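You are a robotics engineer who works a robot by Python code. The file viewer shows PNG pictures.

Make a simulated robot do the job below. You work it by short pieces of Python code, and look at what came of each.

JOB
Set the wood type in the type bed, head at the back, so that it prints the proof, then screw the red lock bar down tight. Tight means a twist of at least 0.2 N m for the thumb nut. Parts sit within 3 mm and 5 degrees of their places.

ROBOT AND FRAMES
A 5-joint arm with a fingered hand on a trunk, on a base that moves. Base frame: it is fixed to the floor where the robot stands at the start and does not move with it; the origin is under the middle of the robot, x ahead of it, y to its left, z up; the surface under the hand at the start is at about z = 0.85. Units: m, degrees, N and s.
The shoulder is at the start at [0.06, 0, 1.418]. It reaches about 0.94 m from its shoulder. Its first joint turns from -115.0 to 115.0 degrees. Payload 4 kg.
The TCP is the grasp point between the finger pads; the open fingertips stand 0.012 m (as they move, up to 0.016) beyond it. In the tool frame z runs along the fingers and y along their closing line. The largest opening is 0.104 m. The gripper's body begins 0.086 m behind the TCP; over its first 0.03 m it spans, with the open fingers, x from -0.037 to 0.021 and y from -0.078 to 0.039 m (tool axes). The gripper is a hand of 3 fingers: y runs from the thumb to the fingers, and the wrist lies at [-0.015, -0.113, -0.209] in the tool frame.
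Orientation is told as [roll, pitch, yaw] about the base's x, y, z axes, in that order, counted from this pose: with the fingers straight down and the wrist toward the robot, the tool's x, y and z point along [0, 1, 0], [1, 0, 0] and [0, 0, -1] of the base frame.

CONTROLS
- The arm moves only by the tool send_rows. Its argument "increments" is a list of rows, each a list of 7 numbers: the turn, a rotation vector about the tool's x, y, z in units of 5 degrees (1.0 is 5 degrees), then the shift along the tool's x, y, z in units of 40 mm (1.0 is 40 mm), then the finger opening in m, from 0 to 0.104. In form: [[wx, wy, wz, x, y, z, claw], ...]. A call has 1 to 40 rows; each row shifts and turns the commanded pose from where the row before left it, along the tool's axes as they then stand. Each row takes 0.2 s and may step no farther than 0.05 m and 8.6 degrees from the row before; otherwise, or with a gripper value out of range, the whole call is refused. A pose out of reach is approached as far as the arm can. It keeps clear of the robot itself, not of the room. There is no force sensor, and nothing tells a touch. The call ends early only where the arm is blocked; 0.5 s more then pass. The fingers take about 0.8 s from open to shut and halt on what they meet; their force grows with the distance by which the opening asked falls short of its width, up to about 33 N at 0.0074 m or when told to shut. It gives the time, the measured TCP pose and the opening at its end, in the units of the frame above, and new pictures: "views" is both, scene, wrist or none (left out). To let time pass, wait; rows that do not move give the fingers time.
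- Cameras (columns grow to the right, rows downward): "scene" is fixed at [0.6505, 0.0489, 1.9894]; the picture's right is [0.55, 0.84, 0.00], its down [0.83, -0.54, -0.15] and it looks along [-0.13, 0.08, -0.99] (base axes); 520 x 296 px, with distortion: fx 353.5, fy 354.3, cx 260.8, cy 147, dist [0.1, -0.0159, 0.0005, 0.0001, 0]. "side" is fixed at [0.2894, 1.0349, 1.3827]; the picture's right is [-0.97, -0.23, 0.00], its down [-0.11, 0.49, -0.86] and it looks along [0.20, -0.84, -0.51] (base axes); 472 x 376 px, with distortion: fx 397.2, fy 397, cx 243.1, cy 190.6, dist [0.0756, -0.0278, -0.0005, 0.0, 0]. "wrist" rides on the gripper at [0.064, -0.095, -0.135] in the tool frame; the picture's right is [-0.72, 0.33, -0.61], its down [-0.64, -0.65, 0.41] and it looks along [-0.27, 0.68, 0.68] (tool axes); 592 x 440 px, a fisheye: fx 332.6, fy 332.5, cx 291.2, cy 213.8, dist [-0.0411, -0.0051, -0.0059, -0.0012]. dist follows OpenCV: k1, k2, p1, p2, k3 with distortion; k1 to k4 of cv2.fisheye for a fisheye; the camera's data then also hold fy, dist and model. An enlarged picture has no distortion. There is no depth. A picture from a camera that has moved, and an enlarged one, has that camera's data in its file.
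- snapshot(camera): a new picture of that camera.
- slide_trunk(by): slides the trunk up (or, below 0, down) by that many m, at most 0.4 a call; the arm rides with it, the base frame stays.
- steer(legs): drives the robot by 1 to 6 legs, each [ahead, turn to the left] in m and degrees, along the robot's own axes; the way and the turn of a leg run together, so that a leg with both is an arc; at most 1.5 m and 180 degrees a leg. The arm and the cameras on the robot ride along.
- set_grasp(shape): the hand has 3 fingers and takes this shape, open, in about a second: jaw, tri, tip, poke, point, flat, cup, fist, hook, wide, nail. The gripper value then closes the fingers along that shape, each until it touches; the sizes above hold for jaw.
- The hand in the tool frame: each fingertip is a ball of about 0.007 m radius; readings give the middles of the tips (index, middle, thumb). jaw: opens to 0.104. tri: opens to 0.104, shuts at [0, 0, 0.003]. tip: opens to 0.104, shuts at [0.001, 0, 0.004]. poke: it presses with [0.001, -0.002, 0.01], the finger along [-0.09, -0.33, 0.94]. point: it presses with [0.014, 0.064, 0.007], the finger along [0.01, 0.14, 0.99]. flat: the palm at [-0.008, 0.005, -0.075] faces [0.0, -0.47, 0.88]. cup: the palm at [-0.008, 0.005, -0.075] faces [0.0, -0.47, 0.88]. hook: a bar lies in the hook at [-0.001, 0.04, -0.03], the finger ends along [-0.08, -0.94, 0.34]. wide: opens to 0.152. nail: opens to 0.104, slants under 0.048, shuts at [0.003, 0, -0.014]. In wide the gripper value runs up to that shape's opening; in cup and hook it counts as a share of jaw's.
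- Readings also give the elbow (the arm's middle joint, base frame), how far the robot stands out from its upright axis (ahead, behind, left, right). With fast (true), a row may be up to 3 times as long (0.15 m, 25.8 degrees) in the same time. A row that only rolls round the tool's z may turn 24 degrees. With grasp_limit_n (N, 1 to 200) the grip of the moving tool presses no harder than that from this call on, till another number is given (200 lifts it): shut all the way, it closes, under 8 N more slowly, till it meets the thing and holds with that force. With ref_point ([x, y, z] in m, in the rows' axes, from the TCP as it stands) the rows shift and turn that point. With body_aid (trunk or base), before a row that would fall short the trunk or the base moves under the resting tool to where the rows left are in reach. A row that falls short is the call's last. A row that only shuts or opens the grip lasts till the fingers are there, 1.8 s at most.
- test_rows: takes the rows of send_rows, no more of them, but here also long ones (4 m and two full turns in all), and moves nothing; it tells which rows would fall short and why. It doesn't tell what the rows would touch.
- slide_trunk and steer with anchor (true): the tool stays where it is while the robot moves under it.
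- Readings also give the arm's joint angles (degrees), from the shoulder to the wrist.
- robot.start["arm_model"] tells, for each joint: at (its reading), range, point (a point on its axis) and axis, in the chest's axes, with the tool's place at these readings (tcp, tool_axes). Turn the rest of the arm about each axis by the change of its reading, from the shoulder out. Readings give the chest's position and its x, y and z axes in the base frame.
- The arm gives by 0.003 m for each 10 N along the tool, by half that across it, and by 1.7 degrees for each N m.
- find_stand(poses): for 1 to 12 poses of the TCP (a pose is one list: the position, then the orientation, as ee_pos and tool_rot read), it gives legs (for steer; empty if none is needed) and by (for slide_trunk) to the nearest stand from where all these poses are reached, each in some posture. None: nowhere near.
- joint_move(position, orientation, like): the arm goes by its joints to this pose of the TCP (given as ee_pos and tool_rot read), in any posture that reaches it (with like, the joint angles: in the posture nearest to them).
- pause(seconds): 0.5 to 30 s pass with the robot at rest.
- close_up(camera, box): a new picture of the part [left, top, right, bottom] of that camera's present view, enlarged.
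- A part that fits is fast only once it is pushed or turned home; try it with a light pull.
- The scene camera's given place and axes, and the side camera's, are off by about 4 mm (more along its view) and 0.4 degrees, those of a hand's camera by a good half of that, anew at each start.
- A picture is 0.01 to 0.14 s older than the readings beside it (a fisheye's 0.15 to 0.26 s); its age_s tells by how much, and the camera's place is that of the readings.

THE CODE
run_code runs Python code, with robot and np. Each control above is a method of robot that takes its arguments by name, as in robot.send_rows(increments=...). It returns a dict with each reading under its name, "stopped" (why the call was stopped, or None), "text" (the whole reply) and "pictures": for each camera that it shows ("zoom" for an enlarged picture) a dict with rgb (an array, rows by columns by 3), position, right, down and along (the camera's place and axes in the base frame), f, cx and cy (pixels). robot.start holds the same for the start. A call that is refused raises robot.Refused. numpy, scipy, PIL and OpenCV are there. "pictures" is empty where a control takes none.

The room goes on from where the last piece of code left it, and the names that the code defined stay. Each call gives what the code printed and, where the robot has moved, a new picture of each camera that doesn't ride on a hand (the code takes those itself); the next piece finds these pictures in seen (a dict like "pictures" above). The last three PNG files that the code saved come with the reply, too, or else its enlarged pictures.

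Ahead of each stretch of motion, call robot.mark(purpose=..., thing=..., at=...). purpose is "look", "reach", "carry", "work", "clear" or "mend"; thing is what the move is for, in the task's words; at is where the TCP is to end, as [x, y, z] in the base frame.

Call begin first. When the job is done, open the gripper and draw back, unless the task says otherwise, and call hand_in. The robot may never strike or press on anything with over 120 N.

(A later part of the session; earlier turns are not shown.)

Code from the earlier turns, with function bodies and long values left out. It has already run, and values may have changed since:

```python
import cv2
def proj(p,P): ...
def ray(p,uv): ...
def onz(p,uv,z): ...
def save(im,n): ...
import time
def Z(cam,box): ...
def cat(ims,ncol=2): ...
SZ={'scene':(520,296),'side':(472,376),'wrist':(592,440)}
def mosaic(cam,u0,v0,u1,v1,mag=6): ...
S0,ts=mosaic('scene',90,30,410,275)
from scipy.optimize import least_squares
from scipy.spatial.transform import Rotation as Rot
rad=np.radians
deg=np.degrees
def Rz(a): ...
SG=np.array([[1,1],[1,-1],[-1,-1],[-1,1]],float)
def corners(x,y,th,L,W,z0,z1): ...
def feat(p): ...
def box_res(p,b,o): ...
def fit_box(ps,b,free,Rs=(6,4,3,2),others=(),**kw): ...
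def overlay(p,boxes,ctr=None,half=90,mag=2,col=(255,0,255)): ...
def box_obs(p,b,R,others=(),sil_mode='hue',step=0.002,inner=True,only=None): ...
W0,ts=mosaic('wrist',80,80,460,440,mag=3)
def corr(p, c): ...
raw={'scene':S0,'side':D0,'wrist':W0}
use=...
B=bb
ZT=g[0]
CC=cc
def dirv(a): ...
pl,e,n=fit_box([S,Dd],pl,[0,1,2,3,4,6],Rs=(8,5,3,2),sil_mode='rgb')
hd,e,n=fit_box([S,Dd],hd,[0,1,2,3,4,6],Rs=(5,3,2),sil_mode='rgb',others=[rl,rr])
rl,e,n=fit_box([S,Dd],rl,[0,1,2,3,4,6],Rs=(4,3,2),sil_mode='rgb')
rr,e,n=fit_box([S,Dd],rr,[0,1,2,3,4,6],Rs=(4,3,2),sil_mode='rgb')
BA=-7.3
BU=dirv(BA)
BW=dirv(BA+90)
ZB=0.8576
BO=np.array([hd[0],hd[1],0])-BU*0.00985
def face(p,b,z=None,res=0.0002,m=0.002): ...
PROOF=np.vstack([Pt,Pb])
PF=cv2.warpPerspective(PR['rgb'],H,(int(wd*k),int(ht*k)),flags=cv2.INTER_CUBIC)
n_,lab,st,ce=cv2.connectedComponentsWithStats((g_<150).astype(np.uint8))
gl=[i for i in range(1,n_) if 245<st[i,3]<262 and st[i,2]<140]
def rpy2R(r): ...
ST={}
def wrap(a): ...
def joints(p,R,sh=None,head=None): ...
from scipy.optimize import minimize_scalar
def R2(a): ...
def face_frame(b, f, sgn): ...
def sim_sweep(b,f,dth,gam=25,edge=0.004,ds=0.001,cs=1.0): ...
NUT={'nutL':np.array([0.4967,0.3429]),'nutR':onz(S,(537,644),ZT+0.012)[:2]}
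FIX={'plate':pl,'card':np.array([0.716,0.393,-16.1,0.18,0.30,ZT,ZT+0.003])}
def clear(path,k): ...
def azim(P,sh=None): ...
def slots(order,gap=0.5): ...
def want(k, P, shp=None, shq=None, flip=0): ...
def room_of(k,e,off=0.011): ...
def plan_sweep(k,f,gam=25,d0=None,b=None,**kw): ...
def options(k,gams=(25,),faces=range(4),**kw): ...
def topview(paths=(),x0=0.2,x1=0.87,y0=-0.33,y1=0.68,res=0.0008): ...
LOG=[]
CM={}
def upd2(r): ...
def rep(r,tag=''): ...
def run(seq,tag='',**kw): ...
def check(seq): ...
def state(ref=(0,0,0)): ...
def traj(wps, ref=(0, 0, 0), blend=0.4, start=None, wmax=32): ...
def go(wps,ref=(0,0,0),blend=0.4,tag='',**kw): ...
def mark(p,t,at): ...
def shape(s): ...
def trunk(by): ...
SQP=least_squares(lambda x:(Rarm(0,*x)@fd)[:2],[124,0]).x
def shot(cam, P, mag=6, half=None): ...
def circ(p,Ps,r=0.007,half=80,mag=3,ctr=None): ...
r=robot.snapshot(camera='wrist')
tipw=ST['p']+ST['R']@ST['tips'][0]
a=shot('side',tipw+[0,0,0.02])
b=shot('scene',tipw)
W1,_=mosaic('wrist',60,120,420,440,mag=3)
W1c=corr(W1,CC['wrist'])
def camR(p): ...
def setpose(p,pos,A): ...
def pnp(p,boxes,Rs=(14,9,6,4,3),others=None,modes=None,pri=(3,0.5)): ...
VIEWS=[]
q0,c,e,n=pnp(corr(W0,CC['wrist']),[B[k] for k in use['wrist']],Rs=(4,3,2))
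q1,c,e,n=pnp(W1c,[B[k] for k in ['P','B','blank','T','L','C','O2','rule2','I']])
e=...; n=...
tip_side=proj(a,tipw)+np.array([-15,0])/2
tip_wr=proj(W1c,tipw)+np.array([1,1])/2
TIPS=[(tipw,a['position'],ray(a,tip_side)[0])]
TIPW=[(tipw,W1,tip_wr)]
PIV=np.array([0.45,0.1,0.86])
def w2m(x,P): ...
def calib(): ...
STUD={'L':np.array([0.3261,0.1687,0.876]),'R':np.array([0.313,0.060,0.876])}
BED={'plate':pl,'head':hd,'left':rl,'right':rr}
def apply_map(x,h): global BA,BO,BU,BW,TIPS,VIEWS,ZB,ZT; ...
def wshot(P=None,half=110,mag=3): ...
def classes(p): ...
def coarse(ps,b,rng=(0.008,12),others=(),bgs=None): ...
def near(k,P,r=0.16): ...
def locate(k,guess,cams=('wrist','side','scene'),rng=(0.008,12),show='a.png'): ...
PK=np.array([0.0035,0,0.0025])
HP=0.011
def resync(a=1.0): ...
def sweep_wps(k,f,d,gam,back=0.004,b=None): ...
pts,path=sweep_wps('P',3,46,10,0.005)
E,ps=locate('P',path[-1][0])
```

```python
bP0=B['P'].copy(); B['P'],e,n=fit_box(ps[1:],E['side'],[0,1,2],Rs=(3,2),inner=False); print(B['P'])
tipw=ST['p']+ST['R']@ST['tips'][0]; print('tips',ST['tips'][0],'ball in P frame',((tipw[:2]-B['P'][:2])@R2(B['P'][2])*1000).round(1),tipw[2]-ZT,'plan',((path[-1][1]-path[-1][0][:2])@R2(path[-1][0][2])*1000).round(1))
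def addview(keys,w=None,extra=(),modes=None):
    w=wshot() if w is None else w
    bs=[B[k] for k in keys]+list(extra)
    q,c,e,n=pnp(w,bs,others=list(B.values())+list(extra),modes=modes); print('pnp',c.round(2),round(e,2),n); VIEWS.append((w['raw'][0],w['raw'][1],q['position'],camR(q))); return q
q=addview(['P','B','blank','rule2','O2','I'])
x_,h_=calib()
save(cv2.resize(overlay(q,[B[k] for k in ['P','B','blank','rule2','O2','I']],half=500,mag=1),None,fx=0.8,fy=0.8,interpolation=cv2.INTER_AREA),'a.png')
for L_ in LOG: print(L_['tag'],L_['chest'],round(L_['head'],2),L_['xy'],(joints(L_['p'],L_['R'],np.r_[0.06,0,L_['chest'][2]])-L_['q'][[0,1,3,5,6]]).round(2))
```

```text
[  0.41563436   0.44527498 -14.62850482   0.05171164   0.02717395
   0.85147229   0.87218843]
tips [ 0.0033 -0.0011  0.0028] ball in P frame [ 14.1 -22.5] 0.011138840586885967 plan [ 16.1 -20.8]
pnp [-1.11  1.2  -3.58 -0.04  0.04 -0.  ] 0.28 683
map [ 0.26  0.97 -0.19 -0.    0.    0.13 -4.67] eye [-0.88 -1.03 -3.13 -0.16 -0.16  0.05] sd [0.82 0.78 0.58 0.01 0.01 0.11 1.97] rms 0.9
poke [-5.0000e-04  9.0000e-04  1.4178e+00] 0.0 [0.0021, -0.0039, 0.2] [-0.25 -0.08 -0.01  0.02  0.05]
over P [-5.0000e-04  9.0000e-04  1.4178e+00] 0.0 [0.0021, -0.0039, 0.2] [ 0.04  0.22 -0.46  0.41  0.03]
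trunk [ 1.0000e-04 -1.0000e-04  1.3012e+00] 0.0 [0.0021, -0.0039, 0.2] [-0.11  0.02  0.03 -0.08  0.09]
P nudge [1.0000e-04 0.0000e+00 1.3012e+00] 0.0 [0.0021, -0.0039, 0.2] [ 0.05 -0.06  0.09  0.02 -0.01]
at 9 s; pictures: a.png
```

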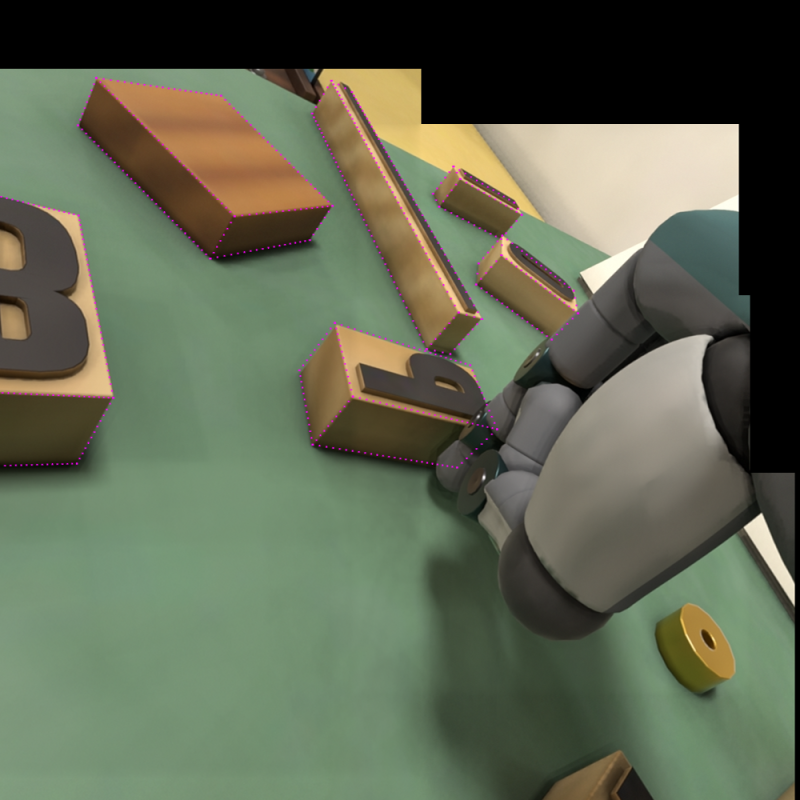

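```python
B['tmp']=bP0.copy(); apply_map(x_,h_); bP0=B.pop('tmp'); print({k:(B[k][3:5]*1000).round(1) for k in ['P','owl','rule1','bar']})
tipw=ST['p']+ST['R']@ST['tips'][0]; print('ball in P frame',((tipw[:2]-B['P'][:2])@R2(B['P'][2])*1000).round(1))
def twist(b,r,v,cs,e2):
    cor=SG*b[3:5]/2*cs; d=cor-r; pd=np.c_[-d[:,1],d[:,0]]
    return minimize_scalar(lambda o: np.sqrt(((v+o*pd)**2).sum(1)+e2).sum(),bounds=(-80,80),method='bounded').x
def sim_path(b,pts,cs=1,rb=0.0072,e2=0.003,slip=0):
    b=np.array(b,float); pts=np.array(pts)[:,:2]; s=np.r_[0,np.cumsum(np.linalg.norm(np.diff(pts,axis=0),axis=1))]
    ss=np.arange(0,s[-1],0.0005); Q=np.c_[np.interp(ss,s,pts[:,0]),np.interp(ss,s,pts[:,1])]; Q=np.vstack([Q,pts[-1]])
    for q0,q1 in zip(Q,Q[1:]):
        l=(q1-b[:2])@R2(b[2]); r=np.clip(l,-b[3:5]/2,b[3:5]/2); d=np.linalg.norm(l-r)
        if d>=rb: continue
        n=(r-l)/d; dq=(q1-q0)@R2(b[2]); t=dq-n*(dq@n); vv=n*(rb-d)+t*(1-slip)*min(1,(rb-d)/max(dq@n,1e-9)); m=np.linalg.norm(vv)
        om=twist(b,r,vv/m,cs,e2); b[:2]+=R2(b[2])@(vv+m*om*np.array([r[1],-r[0]])); b[2]+=deg(om*m)
    return b
ex=[np.array(q)+[0.0008,0.0003,0] for q in pts]
for cs in (1,0.8,0.6):
    for rb in (0.0072,0.008):
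        for e2 in (0.003,0.3): print(cs,rb,e2,((sim_path(bP0,ex,cs,rb,e2)-B['P'])[:3]*[1000,1000,1]).round(1))
options('P',(0,10,20,30,45),(3,))
```

```text
ZT 0.8516269779298533 ZB 0.8579592415888646 BO [0.53569413 0.08462772 0.        ] -7.494024524341448
{'P': array([52. , 27.3]), 'owl': array([52. , 63.4]), 'rule1': array([ 13. , 173.6]), 'bar': array([ 53.7, 174.4])}
ball in P frame [ 14.  -23.3]
1 0.0072 0.003 [-4.9 -1.8  4.2]
1 0.0072 0.3 [-3.7 -0.8  0.1]
1 0.008 0.003 [-4.4 -1.3  5. ]
1 0.008 0.3 [-3.2 -0.4  1. ]
0.8 0.0072 0.003 [-7.2 -3.9 12.5]
0.8 0.0072 0.3 [-6.4 -3.2  9.6]
0.8 0.008 0.003 [-6.7 -3.4 13.6]
0.8 0.008 0.3 [-5.9 -2.7 10.8]
0.6 0.0072 0.003 [-9.6 -6.9 23.3]
0.6 0.0072 0.3 [-9.5 -6.7 22.6]
0.6 0.008 0.003 [-9.2 -6.4 24.9]
0.6 0.008 0.3 [-9.  -6.2 24.3]
P face 3 gam 0 turn 52 end [0.399 0.47 ] clear 22 rule2 room 24 rule2 finger [0.432 0.42 ] [0.427 0.465]
P face 3 gam 10 turn 51 end [0.407 0.473] clear 19 rule2 room 16 rule2 finger [0.432 0.42 ] [0.434 0.468]
P face 3 gam 20 turn 51 end [0.415 0.473] clear 12 rule2 room 7 rule2 finger [0.432 0.42 ] [0.443 0.467]
P face 3 gam 30 turn 50 end [0.423 0.47 ] clear 8 rule2 room -0 rule2 finger [0.432 0.42 ] [0.447 0.462]
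P face 3 gam 45 turn 49 end [0.435 0.467] clear 0 rule2 room -13 rule2 finger [0.432 0.42 ] [0.459 0.458]
at 9 s; pictures: none, as the robot has not moved
```

```python
PM=dict(cs=1.0,e2=0.4); RB=0.0078
def sim_sweep(b,f,dth,gam=25,edge=0.004,ds=0.001,xi0=None):
    b=np.array(b,float); sgn=np.sign(dth); n,e,dn,de=face_frame(b,f,sgn); xi=de-edge if xi0 is None else xi0; th0=b[2]; out=[]
    for it in range(400):
        r=-n*dn+e*xi; out.append((b.copy(),b[:2]+R2(b[2])@(r-n*RB)))
        rem=dth-(b[2]-th0)
        if abs(rem)<0.02: break
        v=n*np.cos(rad(gam))+e*np.sin(rad(gam)); om=twist(b,r,v,PM['cs'],PM['e2'])
        s=min(ds,abs(rad(rem)/om)) if om*sgn>0 else ds
        vc=v+om*np.array([r[1],-r[0]]); b[:2]+=R2(b[2]+deg(om*s)/2)@vc*s; b[2]+=deg(om*s); xi-=RB*abs(om*s)
    return out
def nudge_on(k,f,d,gam,reseat=True,v=0.035):
    # the finger already stands at the face
    b=B[k]; n,e,dn,de=face_frame(b,f,np.sign(d)); cur=state(PK)[:3]; z=ZT+HP; l=(cur[:2]-b[:2])@R2(b[2]); nw=R2(b[2])@n
    path=sim_sweep(b,f,d,gam=gam,xi0=None if reseat else min(l@e,de-0.003))
    pts=([cur[:2]-nw*0.001,path[0][1]-nw*0.002] if reseat else [])+[fp for _,fp in path[(0 if reseat else 2)::4]]+[path[-1][1]]
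    pts=[np.r_[q,z] for q in pts]; mark('work','turn %s sort upright'%k.rstrip('12'),pts[-1])
    go([(q,None,None,v) for q in pts],ref=PK,blend=0.3,tag=k+' nudge'); return path
def settle(k,E,ps,use_=('side','scene')):
    names=list(E); sel=[p for c,p in zip(names,ps) if c in use_]
    B[k],e,n=fit_box(sel,E[use_[0]],[0,1,2],Rs=(4,3,2),inner=False,others=near(k,E[use_[0]],0.3))
    print(k,B[k][:3].round(4),'res',round(e,2),'still to turn %.1f'%wrap(want(k,B[k][:2])-B[k][2]),'room',room_of(k,B[k]))
WD={'owl':63.4,'P':27.4,'O1':27.4,'N':27.7,'D':27.7}; LS=slots(['D','N','O1','P','owl'])
_,d=plan_sweep('P',3,0); print(d)
path=nudge_on('P',3,d-1,0)
E,ps=locate('P',path[-1][0]); settle('P',E,ps)
tipw=ST['p']+ST['R']@ST['tips'][0]; print('ball in P frame',((tipw[:2]-B['P'][:2])@R2(B['P'][2])*1000).round(1))
```

```text
52.42994411365436
P nudge t 11.5 tcp [0.423  0.4711 0.8646] err mm [-0.1  0.1 -0.1] deg [ 0.18 -0.02 -0.16] w 0.0001 
P guess [ 0.3962  0.4824 36.6706] coarse [ 0.4024  0.4854 37.7956]
   wrist [ 0.4031  0.4858 37.4352] 0.33 91
   side [ 0.4026  0.4845 37.1714] 0.19 89
   scene [ 0.4052  0.4805 24.0165] 0.08 11
P [ 0.4026  0.4845 37.1482] res 0.2 still to turn 0.3 room (np.float64(0.01793321766844482), 'blank')
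ball in P frame [  7.4 -19.5]
at 12 s; pictures: scene, side, a.png
```

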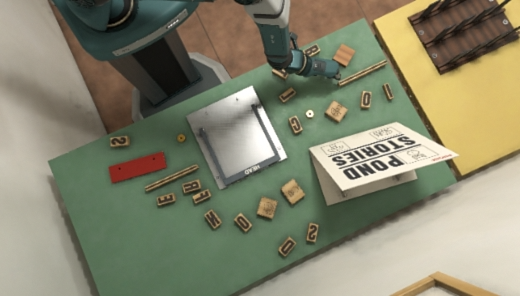

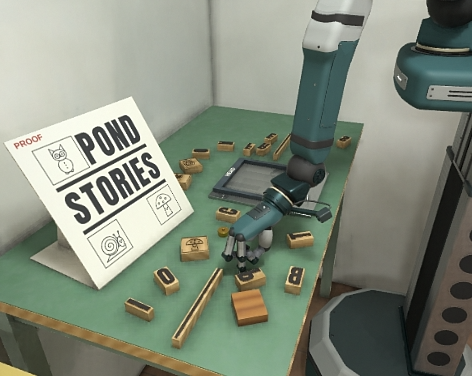

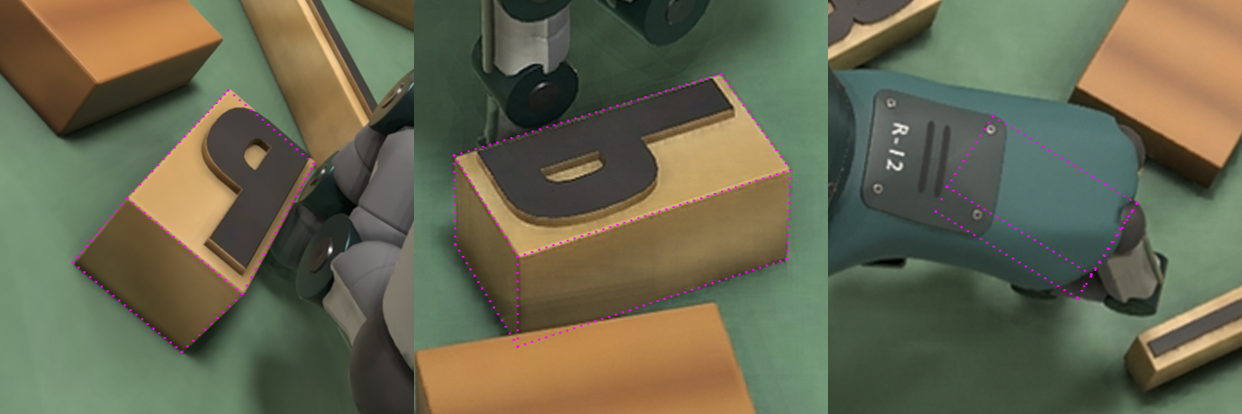

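```python
def push_step(b,r,n,dq,cs,mu):
    # body frame; returns (vx,vy,om) for pusher step dq
    c2=(cs*np.hypot(*b[3:5])/2)**2; pr=np.array([-r[1],r[0]]); M=np.eye(2)+np.outer(pr,pr)/c2; t=np.array([-n[1],n[0]])
    f=np.linalg.solve(M,dq)
    if f@n<=0 or abs(f@t)>mu*(f@n):
        f=n+mu*np.sign(f@t)*t; f=f*(dq@n)/(n@M@f)
    return f,pr@f/c2
def sim_path(b,pts,cs,mu,rb):
    b=np.array(b,float); pts=np.array(pts)[:,:2]; s=np.r_[0,np.cumsum(np.linalg.norm(np.diff(pts,axis=0),axis=1))]
    ss=np.arange(0,s[-1],0.0005); Q=np.c_[np.interp(ss,s,pts[:,0]),np.interp(ss,s,pts[:,1])]; Q=np.vstack([Q,pts[-1]])
    for q0,q1 in zip(Q,Q[1:]):
        l=(q1-b[:2])@R2(b[2]); r=np.clip(l,-b[3:5]/2,b[3:5]/2); d=np.linalg.norm(l-r)
        if d>=rb or d<1e-6: continue
        n=(r-l)/d; dq=(q1-q0)@R2(b[2]); t=dq-n*(dq@n); vv=n*(rb-d)+t*min(1,(rb-d)/max(dq@n,1e-9))
        f,om=push_step(b,r,n,vv,cs,mu); b[:2]+=R2(b[2])@f; b[2]+=deg(om)
    return b
bmid=path[0][0].copy()
SW=[(bP0,ex,bmid),(bmid,[path[0][1]-R2(bmid[2])@[0,0.002]]+[fp for _,fp in path],B['P'].copy())]
def fit_push():
    def f(v): return np.concatenate([(sim_path(b0,pp,v[0],v[1],v[2]/1000)-b1)[:3]*[1000,1000,1] for b0,pp,b1 in SW]+[[(v[2]-7.2)*2]])
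    best=min((least_squares(f,[0.9,m,7.5],bounds=([0.4,0,5],[1.5,2,10]),diff_step=0.02) for m in (0.1,0.3,0.8)),key=lambda r:r.cost); print(best.x.round(3),best.fun.round(1)); return best.x
pm=fit_push()
```

```text
[0.868 0.101 7.264] [-3.5 -1.4  2.2 -0.9  1.7 -2.4  0.1]
at 12 s; pictures: none, as the robot has not moved
```

```python
PM=dict(cs=0.88,mu=0.15); RB=0.0074
def sim_sweep(b,f,dth,edge=0.005,xi=None,**kw):
    b=np.array(b,float); sgn=np.sign(dth); n,e,dn,de=face_frame(b,f,sgn); xi=de-edge if xi is None else xi
    r=-n*dn+e*xi; F=n+PM['mu']*e; c2=(PM['cs']*np.hypot(*b[3:5])/2)**2; om=(r[0]*F[1]-r[1]*F[0])/c2
    N=max(2,int(abs(dth)/1.2)); st=rad(dth)/N; out=[(b.copy(),b[:2]+R2(b[2])@(r-n*RB))]
    for i in range(N):
        b[:2]+=R2(b[2]+deg(st)/2)@F*(st/om); b[2]+=deg(st); out.append((b.copy(),b[:2]+R2(b[2])@(r-n*RB)))
    return out
def plan_sweep(k,f,edge=0.005,d0=None,b=None,**kw):
    b=B[k] if b is None else b
    d=wrap(want(k,b[:2],**kw)-b[2]) if d0 is None else d0
    for it in range(3):
        path=sim_sweep(b,f,d,edge); d+=wrap(want(k,path[-1][0][:2],**kw)-b[2]-d)
    return sim_sweep(b,f,d,edge),d
def desc(k,path,txt):
    c=clear(path,k); e=path[-1][0]; r=room_of(k,e)
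    print(k,txt,'turn %.0f'%(e[2]-path[0][0][2]),'end',e[:2].round(3),'clear %.0f'%(c[0]*1000),c[1],'room %.0f'%(r[0]*1000),r[1],'finger',path[0][1].round(3),path[-1][1].round(3))
def options(k,faces=range(4),edges=(0.005,),**kw):
    for f in faces:
        for ed in edges: desc(k,plan_sweep(k,f,ed,**kw)[0],'face %d edge %.0f'%(f,ed*1000))
def options2(k,firsts=(30,45,60),minc=0.012,**kw):
    d=wrap(want(k,B[k][:2],**kw)-B[k][2])
    for f1 in range(4):
        for a in firsts:
            p1=sim_sweep(B[k],f1,np.sign(d)*a)
            for f2 in range(4):
                if f2==f1: continue
                p=p1+plan_sweep(k,f2,b=p1[-1][0],**kw)[0]
                if clear(p,k)[0]>minc and room_of(k,p[-1][0])[0]>0.01: desc(k,p,'faces %d(%d) %d'%(f1,a,f2))
for k in ['owl','D','O1','N']: options(k)
options2('owl')
```

```text
owl face 0 edge 5 turn 95 end [0.632 0.201] clear 11 card room 14 plate finger [0.703 0.122] [0.661 0.232]
owl face 1 edge 5 turn 86 end [0.619 0.111] clear 5 snail room 11 plate finger [0.712 0.177] [0.598 0.15 ]
owl face 2 edge 5 turn 85 end [0.71  0.107] clear -16 snail room 5 snail finger [0.646 0.186] [0.675 0.082]
owl face 3 edge 5 turn 92 end [0.73  0.202] clear -11 card room 10 card finger [0.637 0.131] [0.755 0.165]
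D face 0 edge 5 turn -134 end [ 0.736 -0.026] clear 12 O1 room 6 O1 finger [0.804 0.08 ] [ 0.761 -0.049]
D face 1 edge 5 turn -131 end [0.844 0.01 ] clear -19 edge room 74 S1 finger [0.778 0.06 ] [0.872 0.02 ]
D face 2 edge 5 turn -123 end [0.861 0.119] clear -22 edge room -13 S1 finger [0.804 0.011] [0.832 0.138]
D face 3 edge 5 turn -125 end [0.763 0.078] clear 21 snail room 32 snail finger [0.83  0.031] [0.736 0.066]
O1 face 0 edge 5 turn -35 end [ 0.636 -0.031] clear 34 snail room 47 N finger [ 0.703 -0.031] [ 0.663 -0.052]
O1 face 1 edge 5 turn -37 end [ 0.669 -0.048] clear 21 snail room 47 N finger [ 0.685 -0.005] [ 0.697 -0.038]
O1 face 2 edge 5 turn -35 end [ 0.701 -0.028] clear 20 snail room 26 snail finger [ 0.634 -0.028] [ 0.673 -0.007]
O1 face 3 edge 5 turn -33 end [ 0.668 -0.013] clear 17 snail room 33 snail finger [ 0.652 -0.055] [ 0.64  -0.025]
N face 0 edge 5 turn -40 end [ 0.572 -0.098] clear 2 F room -9 F finger [ 0.642 -0.108] [ 0.594 -0.125]
N face 1 edge 5 turn -42 end [ 0.606 -0.123] clear 29 O1 room 28 F finger [ 0.627 -0.079] [ 0.635 -0.119]
N face 2 edge 5 turn -39 end [ 0.644 -0.106] clear 26 F room 42 O1 finger [ 0.574 -0.097] [ 0.621 -0.08 ]
N face 3 edge 5 turn -38 end [ 0.61  -0.083] clear 31 F room 28 F finger [ 0.589 -0.126] [ 0.581 -0.09 ]
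owl faces 0(30) 2 turn 89 end [0.705 0.151] clear 19 snail room 35 S1 finger [0.703 0.122] [0.672 0.123]
owl faces 0(45) 2 turn 91 end [0.694 0.17 ] clear 23 card room 49 card finger [0.703 0.122] [0.663 0.141]
owl faces 0(60) 2 turn 92 end [0.679 0.185] clear 19 card room 37 card finger [0.703 0.122] [0.648 0.155]
owl faces 1(45) 3 turn 92 end [0.655 0.179] clear 17 snail room 39 plate finger [0.712 0.177] [0.68  0.142]
owl faces 1(60) 3 turn 91 end [0.637 0.158] clear 13 snail room 24 plate finger [0.712 0.177] [0.661 0.12 ]
owl faces 3(30) 0 turn 92 end [0.664 0.183] clear 16 snail room 43 card finger [0.637 0.131] [0.694 0.213]
owl faces 3(45) 0 turn 92 end [0.681 0.181] clear 16 snail room 41 card finger [0.637 0.131] [0.712 0.21 ]
owl faces 3(60) 2 turn 90 end [0.741 0.167] clear 14 S1 room 14 S1 finger [0.637 0.131] [0.709 0.139]
at 12 s; pictures: none, as the robot has not moved
```

```python
CARD=PROOF+np.array([-0.002,-0.001,0])
def d_card(P):
    o=CARD[3]; a=CARD[2]-o; b=CARD[0]-o; u=np.clip((P-o)@a/(a@a),0,1); v=np.clip((P-o)@b/(b@b),0,1)
    return np.linalg.norm(P-(o+u[:,None]*a+v[:,None]*b),axis=1)
def hand_pts(w,shp):
    h=w/2+0.007 if shp!='poke' else 0.0
    pts=[([0.064,-0.095,-0.135],0.026),([-0.015,-0.113,-0.209],0.05),([0.0,-0.07,-0.15],0.04),([0,-0.03,-0.115],0.03),([0.01,0.005,-0.1],0.02),([-0.015,0.005,-0.1],0.02),([0.025,-0.04,-0.06],0.015)]
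    pts+=[([0.003,h,0.003],0.008),([0.008,h+0.01,-0.025],0.01),([0.012,max(h,0.028),-0.05],0.011),([-0.016,0.035,-0.05],0.011)]
    if shp!='poke': pts+=[([0,-h,0.003],0.008),([0,-h-0.008,-0.025],0.011)]
    return np.array([p for p,r in pts]),np.array([r for p,r in pts])
def hand_clear(seq):
    dc=dw=dz=9
    for p,R,w in seq:
        H,r=hand_pts(w,ST['r']['shape']); P=p+H@R.T
        dc=min(dc,(d_card(P)-r).min()); dw=min(dw,(0.858-P@BU-r).min()); dz=min(dz,(P[:2,2]-r[:2]).min()-ZT)
    return dc,dw,dz
def go(wps,ref=(0,0,0),blend=0.4,tag='',dry=False,**kw):
    seq=traj(wps,ref,blend); J=check(seq); c=hand_clear(seq)
    if dry or min(c[:2])<0.02 or c[2]<0.035: print('clear card/wall/camera',np.round(c,3),'rows',len(seq))
    if dry: print(J.min(0).round(),J.max(0).round()); return seq
    assert min(c[:2])>0.004 and c[2]>0.026
    return run(seq,tag,**kw)
def nudge(k,f,d,via=(),back=0.005,edge=0.005,zup=0.052,leave=None,v=0.04):
    b=B[k]; path=sim_sweep(b,f,d,edge); n=R2(b[2])@face_frame(b,f,np.sign(d))[0]; z=ZT+HP
    pts=[np.r_[q,z] for q in [path[0][1]-n*back]+[fp for _,fp in path[::4]]+[path[-1][1]]]
    cur=state(PK)[:3]; w=[]
    if cur[2]<ZT+0.03:
        c2=cur+(np.r_[leave,0]*0.002 if leave is not None else 0); w+=[(c2+[0,0,0.004],None,None,0.04),(np.r_[c2[:2],ZT+zup],None,None,0.12)]
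    w+=[(np.r_[q[:2],ZT+zup+0.01],SQP,None,0.2) for q in via]+[(np.r_[pts[0][:2],ZT+zup],SQP,None,0.2),(pts[0]+[0,0,0.012],None,None,0.1),(pts[0],None,None,0.05)]
    nm=k.rstrip('12'); seq=traj(w,PK,0.4); mark('reach',nm+' sort',pts[0]); go(w,ref=PK,tag='to '+k)
    mark('work','turn %s sort upright'%nm,pts[-1]); go([(q,None,None,v) for q in pts[1:]],ref=PK,blend=0.3,tag=k+' nudge')
    ST['sw']=(b.copy(),pts); return path
def nudge_on(k,f,d,edge=0.005,v=0.04):
    b=B[k]; n,e,dn,de=face_frame(b,f,np.sign(d)); cur=state(PK)[:3]; z=ZT+HP; xi_now=((cur[:2]-b[:2])@R2(b[2]))@e
    # slide back out to the wanted lever over the first degrees
    path=[]; bb_=b.copy(); N=max(1,int(abs(d)/4))
    for i in range(N):
        xi=xi_now+(de-edge-xi_now)*min(1,(i+1)*abs(d)/N/12); o=sim_sweep(bb_,f,d/N,xi=xi); bb_=o[-1][0]; path.append(o[-1])
    pts=[np.r_[fp,z] for _,fp in path]; mark('work','turn %s sort upright'%k.rstrip('12'),pts[-1])
    go([(q,None,None,v) for q in pts],ref=PK,blend=0.3,tag=k+' nudge'); ST['sw']=(b.copy(),[cur]+pts); return path
def away(k):
    b=B[k]; l=(state(PK)[:2]-b[:2])@R2(b[2]); r=np.clip(l,-b[3:5]/2,b[3:5]/2); d=l-r; return R2(b[2])@d/np.linalg.norm(d)
def after(k,path,cams=('wrist','side','scene'),use_=('wrist','scene'),**kw):
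    E,ps=locate(k,path[-1][0],cams); names=list(E); sel=[p for c,p in zip(names,ps) if c in use_]
    B[k],e,n=fit_box(sel,E[use_[0]],[0,1,2],Rs=(4,3,2),inner=False,others=near(k,E[use_[0]],0.3))
    tipw=ST['p']+ST['R']@ST['tips'][0]; SW.append(ST['sw']+(B[k].copy(),))
    print(k,B[k][:3].round(4),'res',round(e,2),'still to turn %.1f'%wrap(want(k,B[k][:2],**kw)-B[k][2]),'room',room_of(k,B[k]),'ball',((tipw[:2]-B[k][:2])@R2(B[k][2])*1000).round(1))
    return E,ps
path=nudge('owl',1,45,via=[(0.50,0.27),(0.60,0.18)],leave=away('P'))
E,ps=after('owl',path,cams=('wrist','scene'))
```

```text
to owl t 15.8 tcp [0.718  0.1732 0.8654] err mm [ 0.9 -0.1  0.7] deg [-0.09  0.15  0.03] w 0.0001 
owl nudge t 18.5 tcp [0.6479 0.1814 0.8638] err mm [ 0.4 -0.1 -0.9] deg [ 0.    0.17 -0.06] w 0.0001 
owl guess [  0.6371   0.1422 -41.8141] coarse [  0.6361   0.1434 -45.1891]
   wrist [  0.6363   0.1431 -45.4053] 0.17 80
   scene [  0.6347   0.1445 -45.3478] 0.21 69
owl [  0.6363   0.1431 -45.4125] res 0.22 still to turn 47.9 room (np.float64(0.015892842101962058), 'snail') ball [-22.2  37. ]
at 18 s; pictures: scene, side, a.png
```

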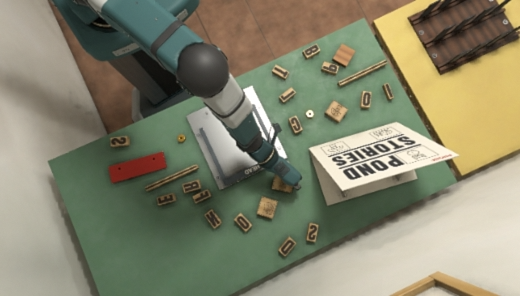

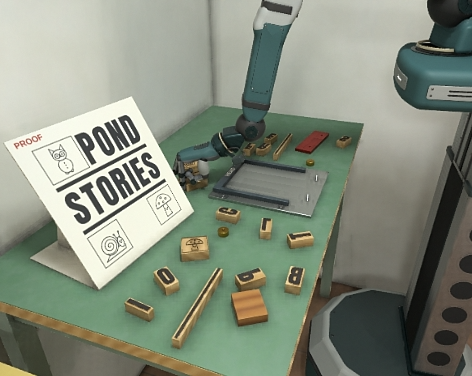

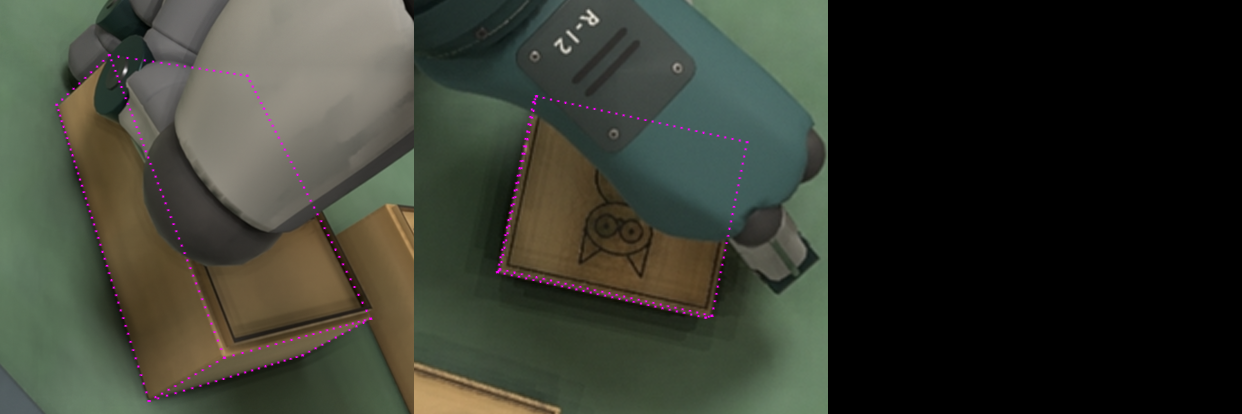

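```python
RB=0.0066; PM['cs']=0.89
p_,d=plan_sweep('owl',1); desc('owl',p_,'rest')
if clear(p_,'owl')[0]>0.003:
    path=nudge_on('owl',1,d); E,ps=after('owl',path,cams=('wrist','scene'))
```

```text
owl rest turn 45 end [0.615 0.109] clear 6 snail room 9 plate finger [0.649 0.185] [0.595 0.147]
owl nudge t 20.8 tcp [0.5955 0.1454 0.8647] err mm [0.8 1.7 0. ] deg [-0.05 -0.14  0.12] w 0.0001 
owl guess [ 0.6156  0.109  -0.4317] coarse [ 0.6096  0.1085 -5.6817]
   wrist [ 0.6102  0.1085 -3.4423] 0.34 36
   scene [ 0.6091  0.1089 -4.6963] 0.2 79
owl [ 0.6091  0.1088 -4.6582] res 0.28 still to turn 4.3 room (np.float64(0.002254813730169442), 'plate') ball [-17.5  38.8]
at 21 s; pictures: scene, side, a.png
```

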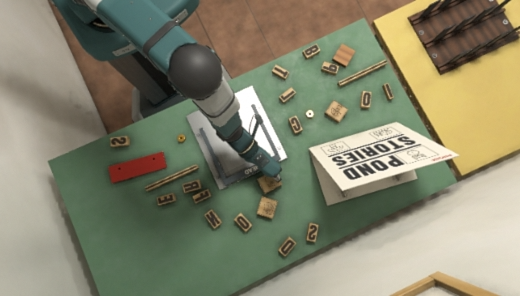

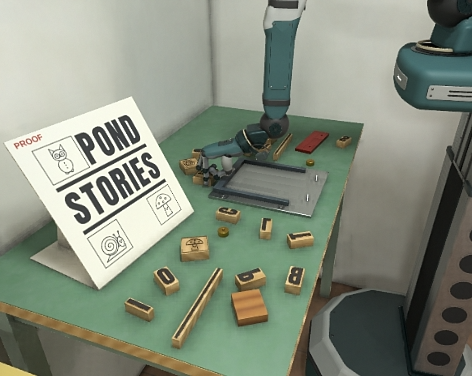

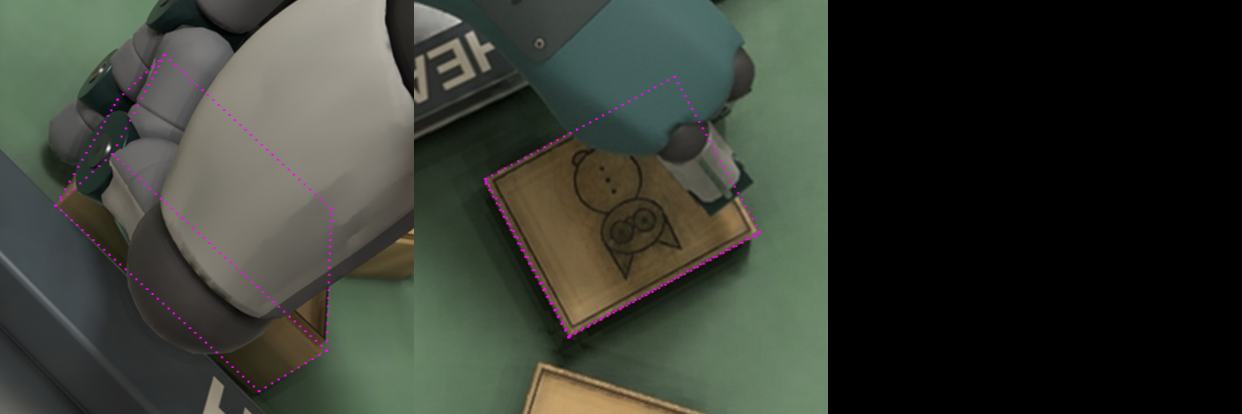

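```python
PM['cs']=0.92
p_,d=plan_sweep('owl',1); desc('owl',p_,'rest')
path=nudge_on('owl',1,d+0.5); E,ps=after('owl',path,cams=('wrist','scene'),use_=('scene',))
p_,d=plan_sweep('D',3); desc('D',p_,'all')
b=B['D']; 
seq=go([(np.r_[p_[0][1]+[0.005,0],ZT+HP],SQP,None,0.2)],ref=PK,dry=True)
```

```text
owl rest turn 4 end [0.608 0.105] clear 7 snail room 2 plate finger [0.591 0.149] [0.588 0.144]
owl nudge t 21.7 tcp [0.5923 0.1396 0.8645] err mm [ 2.8  0.9 -0.2] deg [-0.06 -0.05  0.01] w 0.0001 
owl guess [ 0.6082  0.1041 -0.2141] coarse [ 0.608   0.1039 -0.9641]
   wrist [ 0.6112  0.1012 -4.7137] 0.28 37
   scene [ 0.6078  0.1041 -1.1381] 0.22 82
owl [ 0.6078  0.1041 -1.1523] res 0.22 still to turn 0.3 room (np.float64(0.0017015018575426647), 'plate') ball [-16.9  38.7]
D all turn -125 end [0.76  0.081] clear 19 snail room 31 snail finger [0.829 0.03 ] [0.733 0.069]
clear card/wall/camera [0.109 0.006 0.088] rows 9
[-12.  71.  52. -55.   6.] [ -1.  89. 108. -17.   6.]
at 22 s; pictures: scene, side, a.png
```

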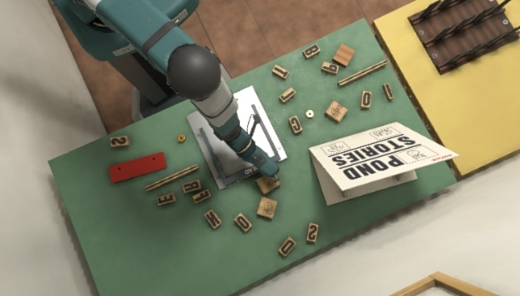

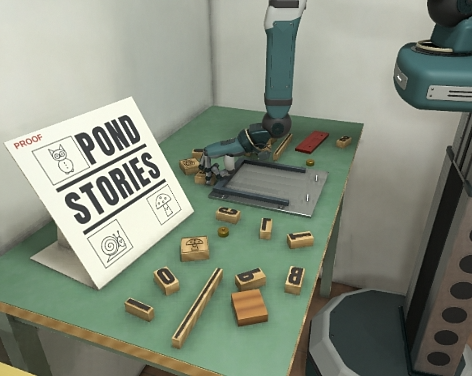

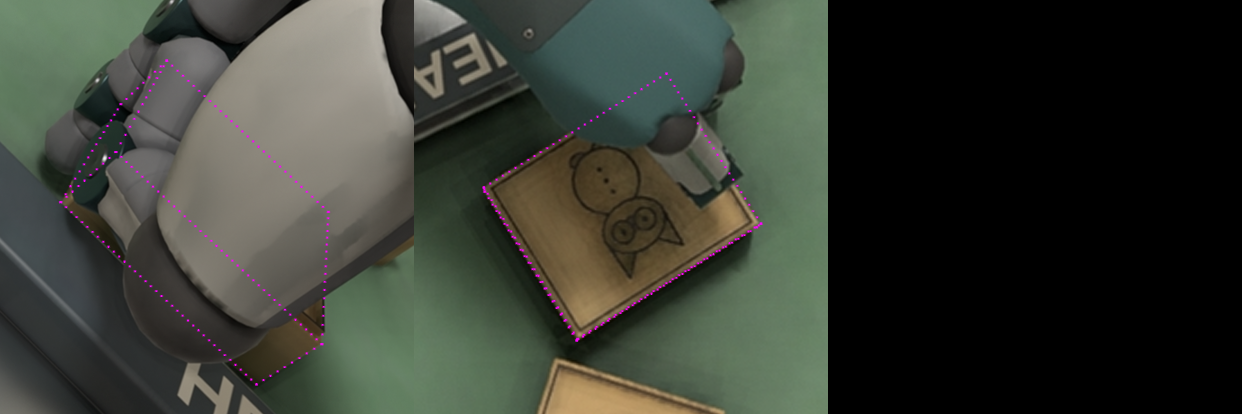

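```python
print(robot.test_rows(increments=[[0,0,0,0,0,0,0.104]])['text'], (CM['p']+ST['tips']@CM['R'].T).round(4)[0],(ST['p']+ST['tips']@ST['R'].T).round(4)[0])
a=corr(Z('side',[170,40,260,130]),CC['side']); sc=corr(robot.snapshot(camera='scene')['pictures']['scene'],CC['scene'])
b=corr(Z('scene',[380,215,520,296]),CC['scene']); c=corr(Z('scene',[50,60,150,150]),CC['scene'])
save(cat([a['rgb'],b['rgb'],c['rgb']],3),'a.png')
```

```text
every row is in reach
fingertips at the last pose, as now bent (base frame): [[0.59, 0.142, 0.862], [0.573, 0.123, 0.907], [0.573, 0.139, 0.903]] [0.5888 0.1422 0.862 ] [0.5916 0.1431 0.8618]
at 22 s; pictures: scene, side, a.png
```

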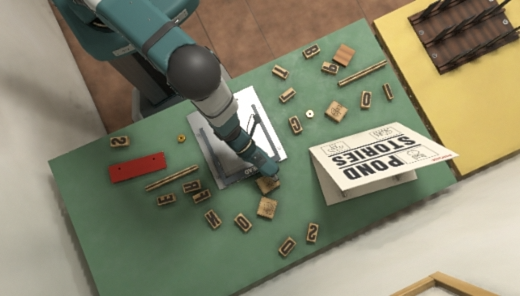

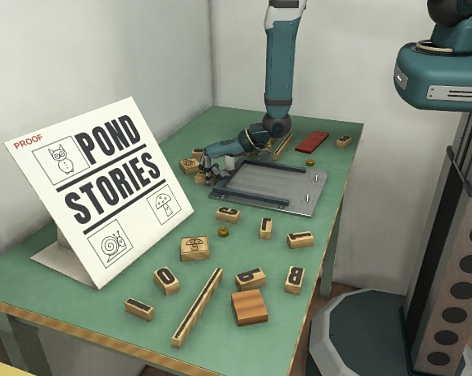

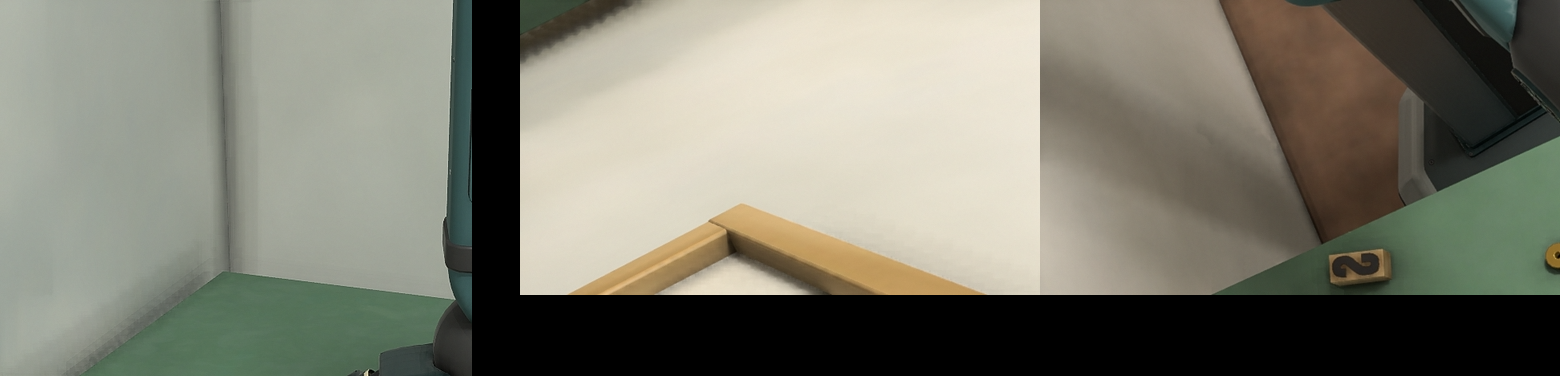

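```python
f1=onz(c,[[1220-1040,0],[1321-1040,243]],0.0); print('right wall l',f1@BW,f1)
lw=(f1@BW).mean()
for uv in ([220,5],[229,265]):
    d=ray(a,uv)[0]; t=(lw-a['position']@BW)/(d@BW); P=a['position']+t*d; print('corner s',P@BU,P)
P=onz(a,[223,272],ZT); print('table corner',P,P@BU,P@BW)
```

```text
right wall l [-0.47448006 -0.476611  ] [[-0.6274254  -0.39603221  0.        ]
 [-0.1446839  -0.46168441  0.        ]]
corner s 0.8631789054046825 [ 0.79378406 -0.58406185  1.09233918]
corner s 0.8638451756958829 [ 0.79444464 -0.58414875  0.83661407]
table corner [ 0.7802467  -0.51754691  0.85162698] 0.841082109784106 -0.4113643127799883
at 22 s; pictures: none, as the robot has not moved
```

```python
import re,ast
def _tips(shift):
    t=robot.test_rows(increments=[[0,0,0]+[float(x)/0.04 for x in shift]+[float(CM['w'])]])['text']
    return np.array(ast.literal_eval(t[t.rfind('[['):]))
def sync(rot=True,n=6):
    R=CM['R']
    if rot:
        c=[(_tips(s)-_tips(-s)).mean(0)/3.0 for s in (np.array([1.5,0,0]),np.array([0,1.5,0]))]
        M=np.c_[c[0],c[1],np.cross(c[0],c[1])]; U,_,Vt=np.linalg.svd(M); R=U@Vt
    out=[]
    for i in range(n):
        d=np.ones(3)*0.001*i/n; out.append((_tips(R.T@d)-d-ST['tips']@R.T).mean(0))
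    p=np.mean(out,0); print('sync mm',((p-CM['p'])*1000).round(2),'deg',deg(Rot.from_matrix(R@CM['R'].T).as_rotvec()).round(2)); CM['p'],CM['R']=p,R
t0=time.time(); sync(); print(time.time()-t0)
path=nudge('D',3,-65,via=[(0.72,0.08)],leave=away('owl'),back=0.004)
E,ps=after('D',path,cams=('wrist','scene'))
sync()
```

```text
sync mm [0.62 0.56 0.11] deg [ 0.03 -0.04 -0.01]
4.241281032562256
clear card/wall/camera [0.104 0.008 0.088] rows 14
to D t 24.8 tcp [0.832  0.0272 0.8645] err mm [ 0.1 -0.5 -0.2] deg [ 0.02 -0.14 -0.01] w 0.0001 
clear card/wall/camera [0.14  0.01  0.088] rows 11
D nudge t 27.5 tcp [0.7646 0.0182 0.8644] err mm [-1.1  0.1 -0.3] deg [ 0.12 -0.05 -0.05] w 0.0001 
D guess [ 0.7697  0.0509 39.8645] coarse [ 0.7667  0.0504 43.6145]
   wrist [ 0.7671  0.0504 43.296 ] 0.28 95
   scene [ 0.7661  0.05   43.1261] 0.03 69
D [ 0.767   0.0504 43.3678] res 0.53 still to turn -66.0 room (np.float64(0.03353904197271841), 'S1') ball [-21.3 -19.3]
sync mm [-0.1   0.12  0.1 ] deg [-0.04  0.    0.  ]
at 27 s; pictures: scene, side, a.png
```

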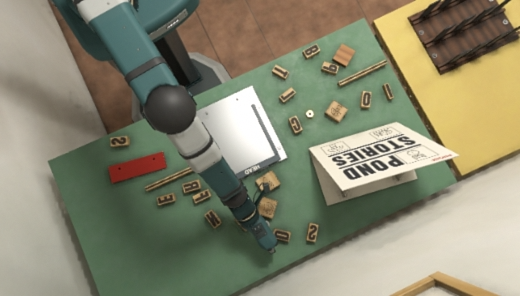

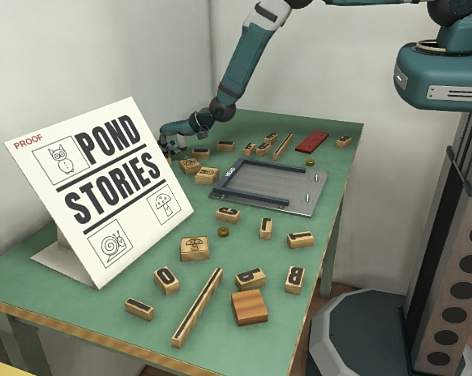

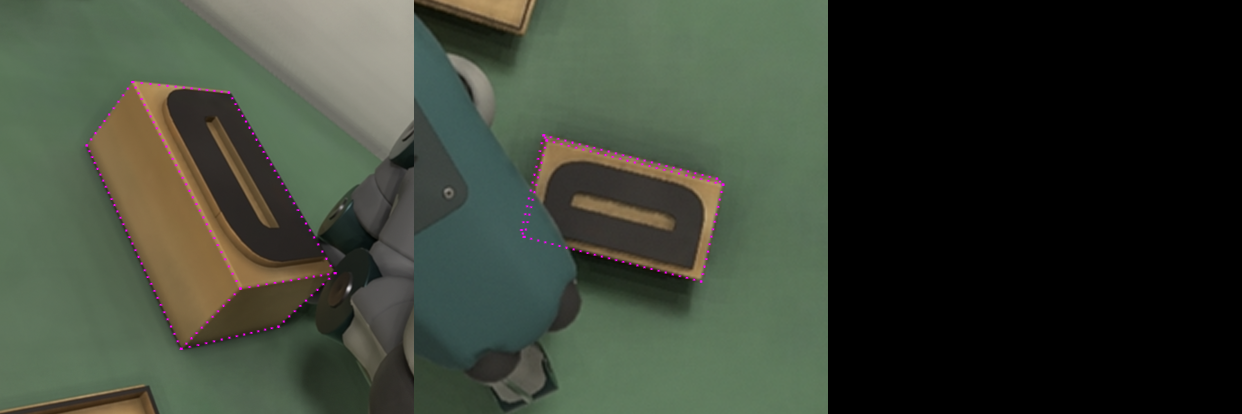

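```python
PM.update(cs=0.96,mu=0.2); RB=0.0062
p_,d=plan_sweep('D',3); desc('D',p_,'rest')
path=nudge_on('D',3,d); E,ps=after('D',path,cams=('wrist','scene'),use_=('wrist',))
```

```text
D rest turn -63 end [0.753 0.084] clear 14 snail room 28 snail finger [0.766 0.021] [0.726 0.072]
D nudge t 29.7 tcp [0.7246 0.0684 0.8646] err mm [-0.9  0.2 -0.1] deg [ 0.14 -0.14  0.04] w 0.0001 
D guess [  0.7528   0.0836 -19.9166] coarse [  0.7516   0.0846 -18.7916]
   wrist [  0.7513   0.0853 -16.7408] 0.22 86
   scene [  0.7516   0.0844 -18.2987] 0.16 71
D [  0.7513   0.0853 -16.7517] res 0.16 still to turn -3.0 room (np.float64(0.025799618003098056), 'snail') ball [-21.9 -20.5]
at 30 s; pictures: scene, side, a.png
```

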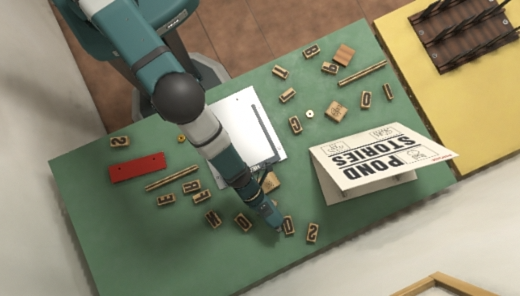

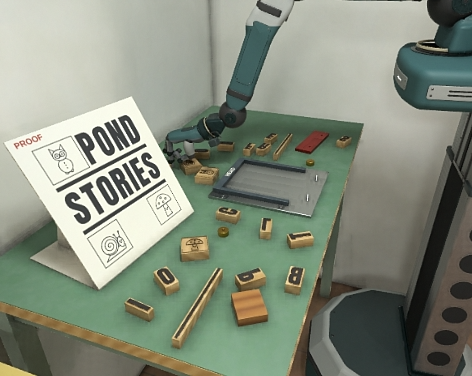

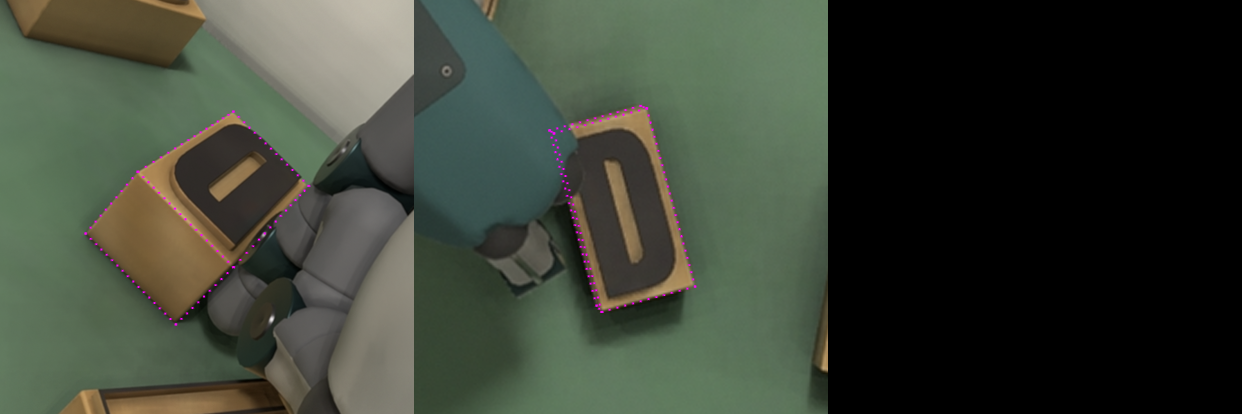

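```python
B['D']=E['scene']; PM.update(cs=0.97)
p_,d=plan_sweep('O1',1); desc('O1',p_,'')
path=nudge('O1',1,d,leave=away('D'),zup=0.045); E,ps=after('O1',path,cams=('wrist','scene'),use_=('wrist','scene'))
S1_=shot('scene',corners(*B['N']).mean(0))
fN=face(corr(S0,CC['scene']),B['N'],res=0.00009,m=0)[:,::-1]
x,y,w_,h_=st[gl[2],:4]; pr=cv2.resize(PF[y-15:y+h_+15,x-15:x+w_+15],None,fx=2,fy=2,interpolation=cv2.INTER_CUBIC)
save(cat([pr,fN,fN[::-1,::-1]],3),'b.png')
options('N',flip=180)
```

```text
O1  turn -37 end [ 0.67  -0.052] clear 24 snail room 44 N finger [ 0.685 -0.006] [ 0.698 -0.043]
to O1 t 31.8 tcp [ 0.6831 -0.0042  0.8658] err mm [-0.   0.3  1.1] deg [ 0.02 -0.04  0.1 ] w 0.0001 
O1 nudge t 33.7 tcp [ 0.6956 -0.0459  0.8655] err mm [-1.   0.4  0.8] deg [ 0.02 -0.04  0.  ] w 0.0001 
O1 guess [  0.6705  -0.0517 -25.4924] coarse [  0.67    -0.0527 -25.4924]
   wrist [  0.6699  -0.0527 -25.5692] 0.49 56
   scene [  0.6704  -0.0518 -20.7785] 0.24 10
O1 [  0.6699  -0.0527 -25.595 ] res 0.39 still to turn 0.0 room (np.float64(0.043523391182212476), 'N') ball [19.1 20.6]
N face 0 edge 5 turn 129 end [ 0.552 -0.193] clear -9 F room 26 E finger [ 0.64  -0.091] [ 0.524 -0.176]
N face 1 edge 5 turn 139 end [ 0.667 -0.132] clear 33 O1 room 46 O1 finger [ 0.586 -0.084] [ 0.672 -0.161]
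N face 2 edge 5 turn 151 end [0.649 0.004] clear -14 O1 room 24 O1 finger [ 0.577 -0.114] [ 0.682 -0.   ]
N face 3 edge 5 turn 142 end [ 0.548 -0.074] clear -14 F room 9 F finger [ 0.631 -0.121] [ 0.542 -0.046]
at 34 s; pictures: scene, side, a.png, b.png
```

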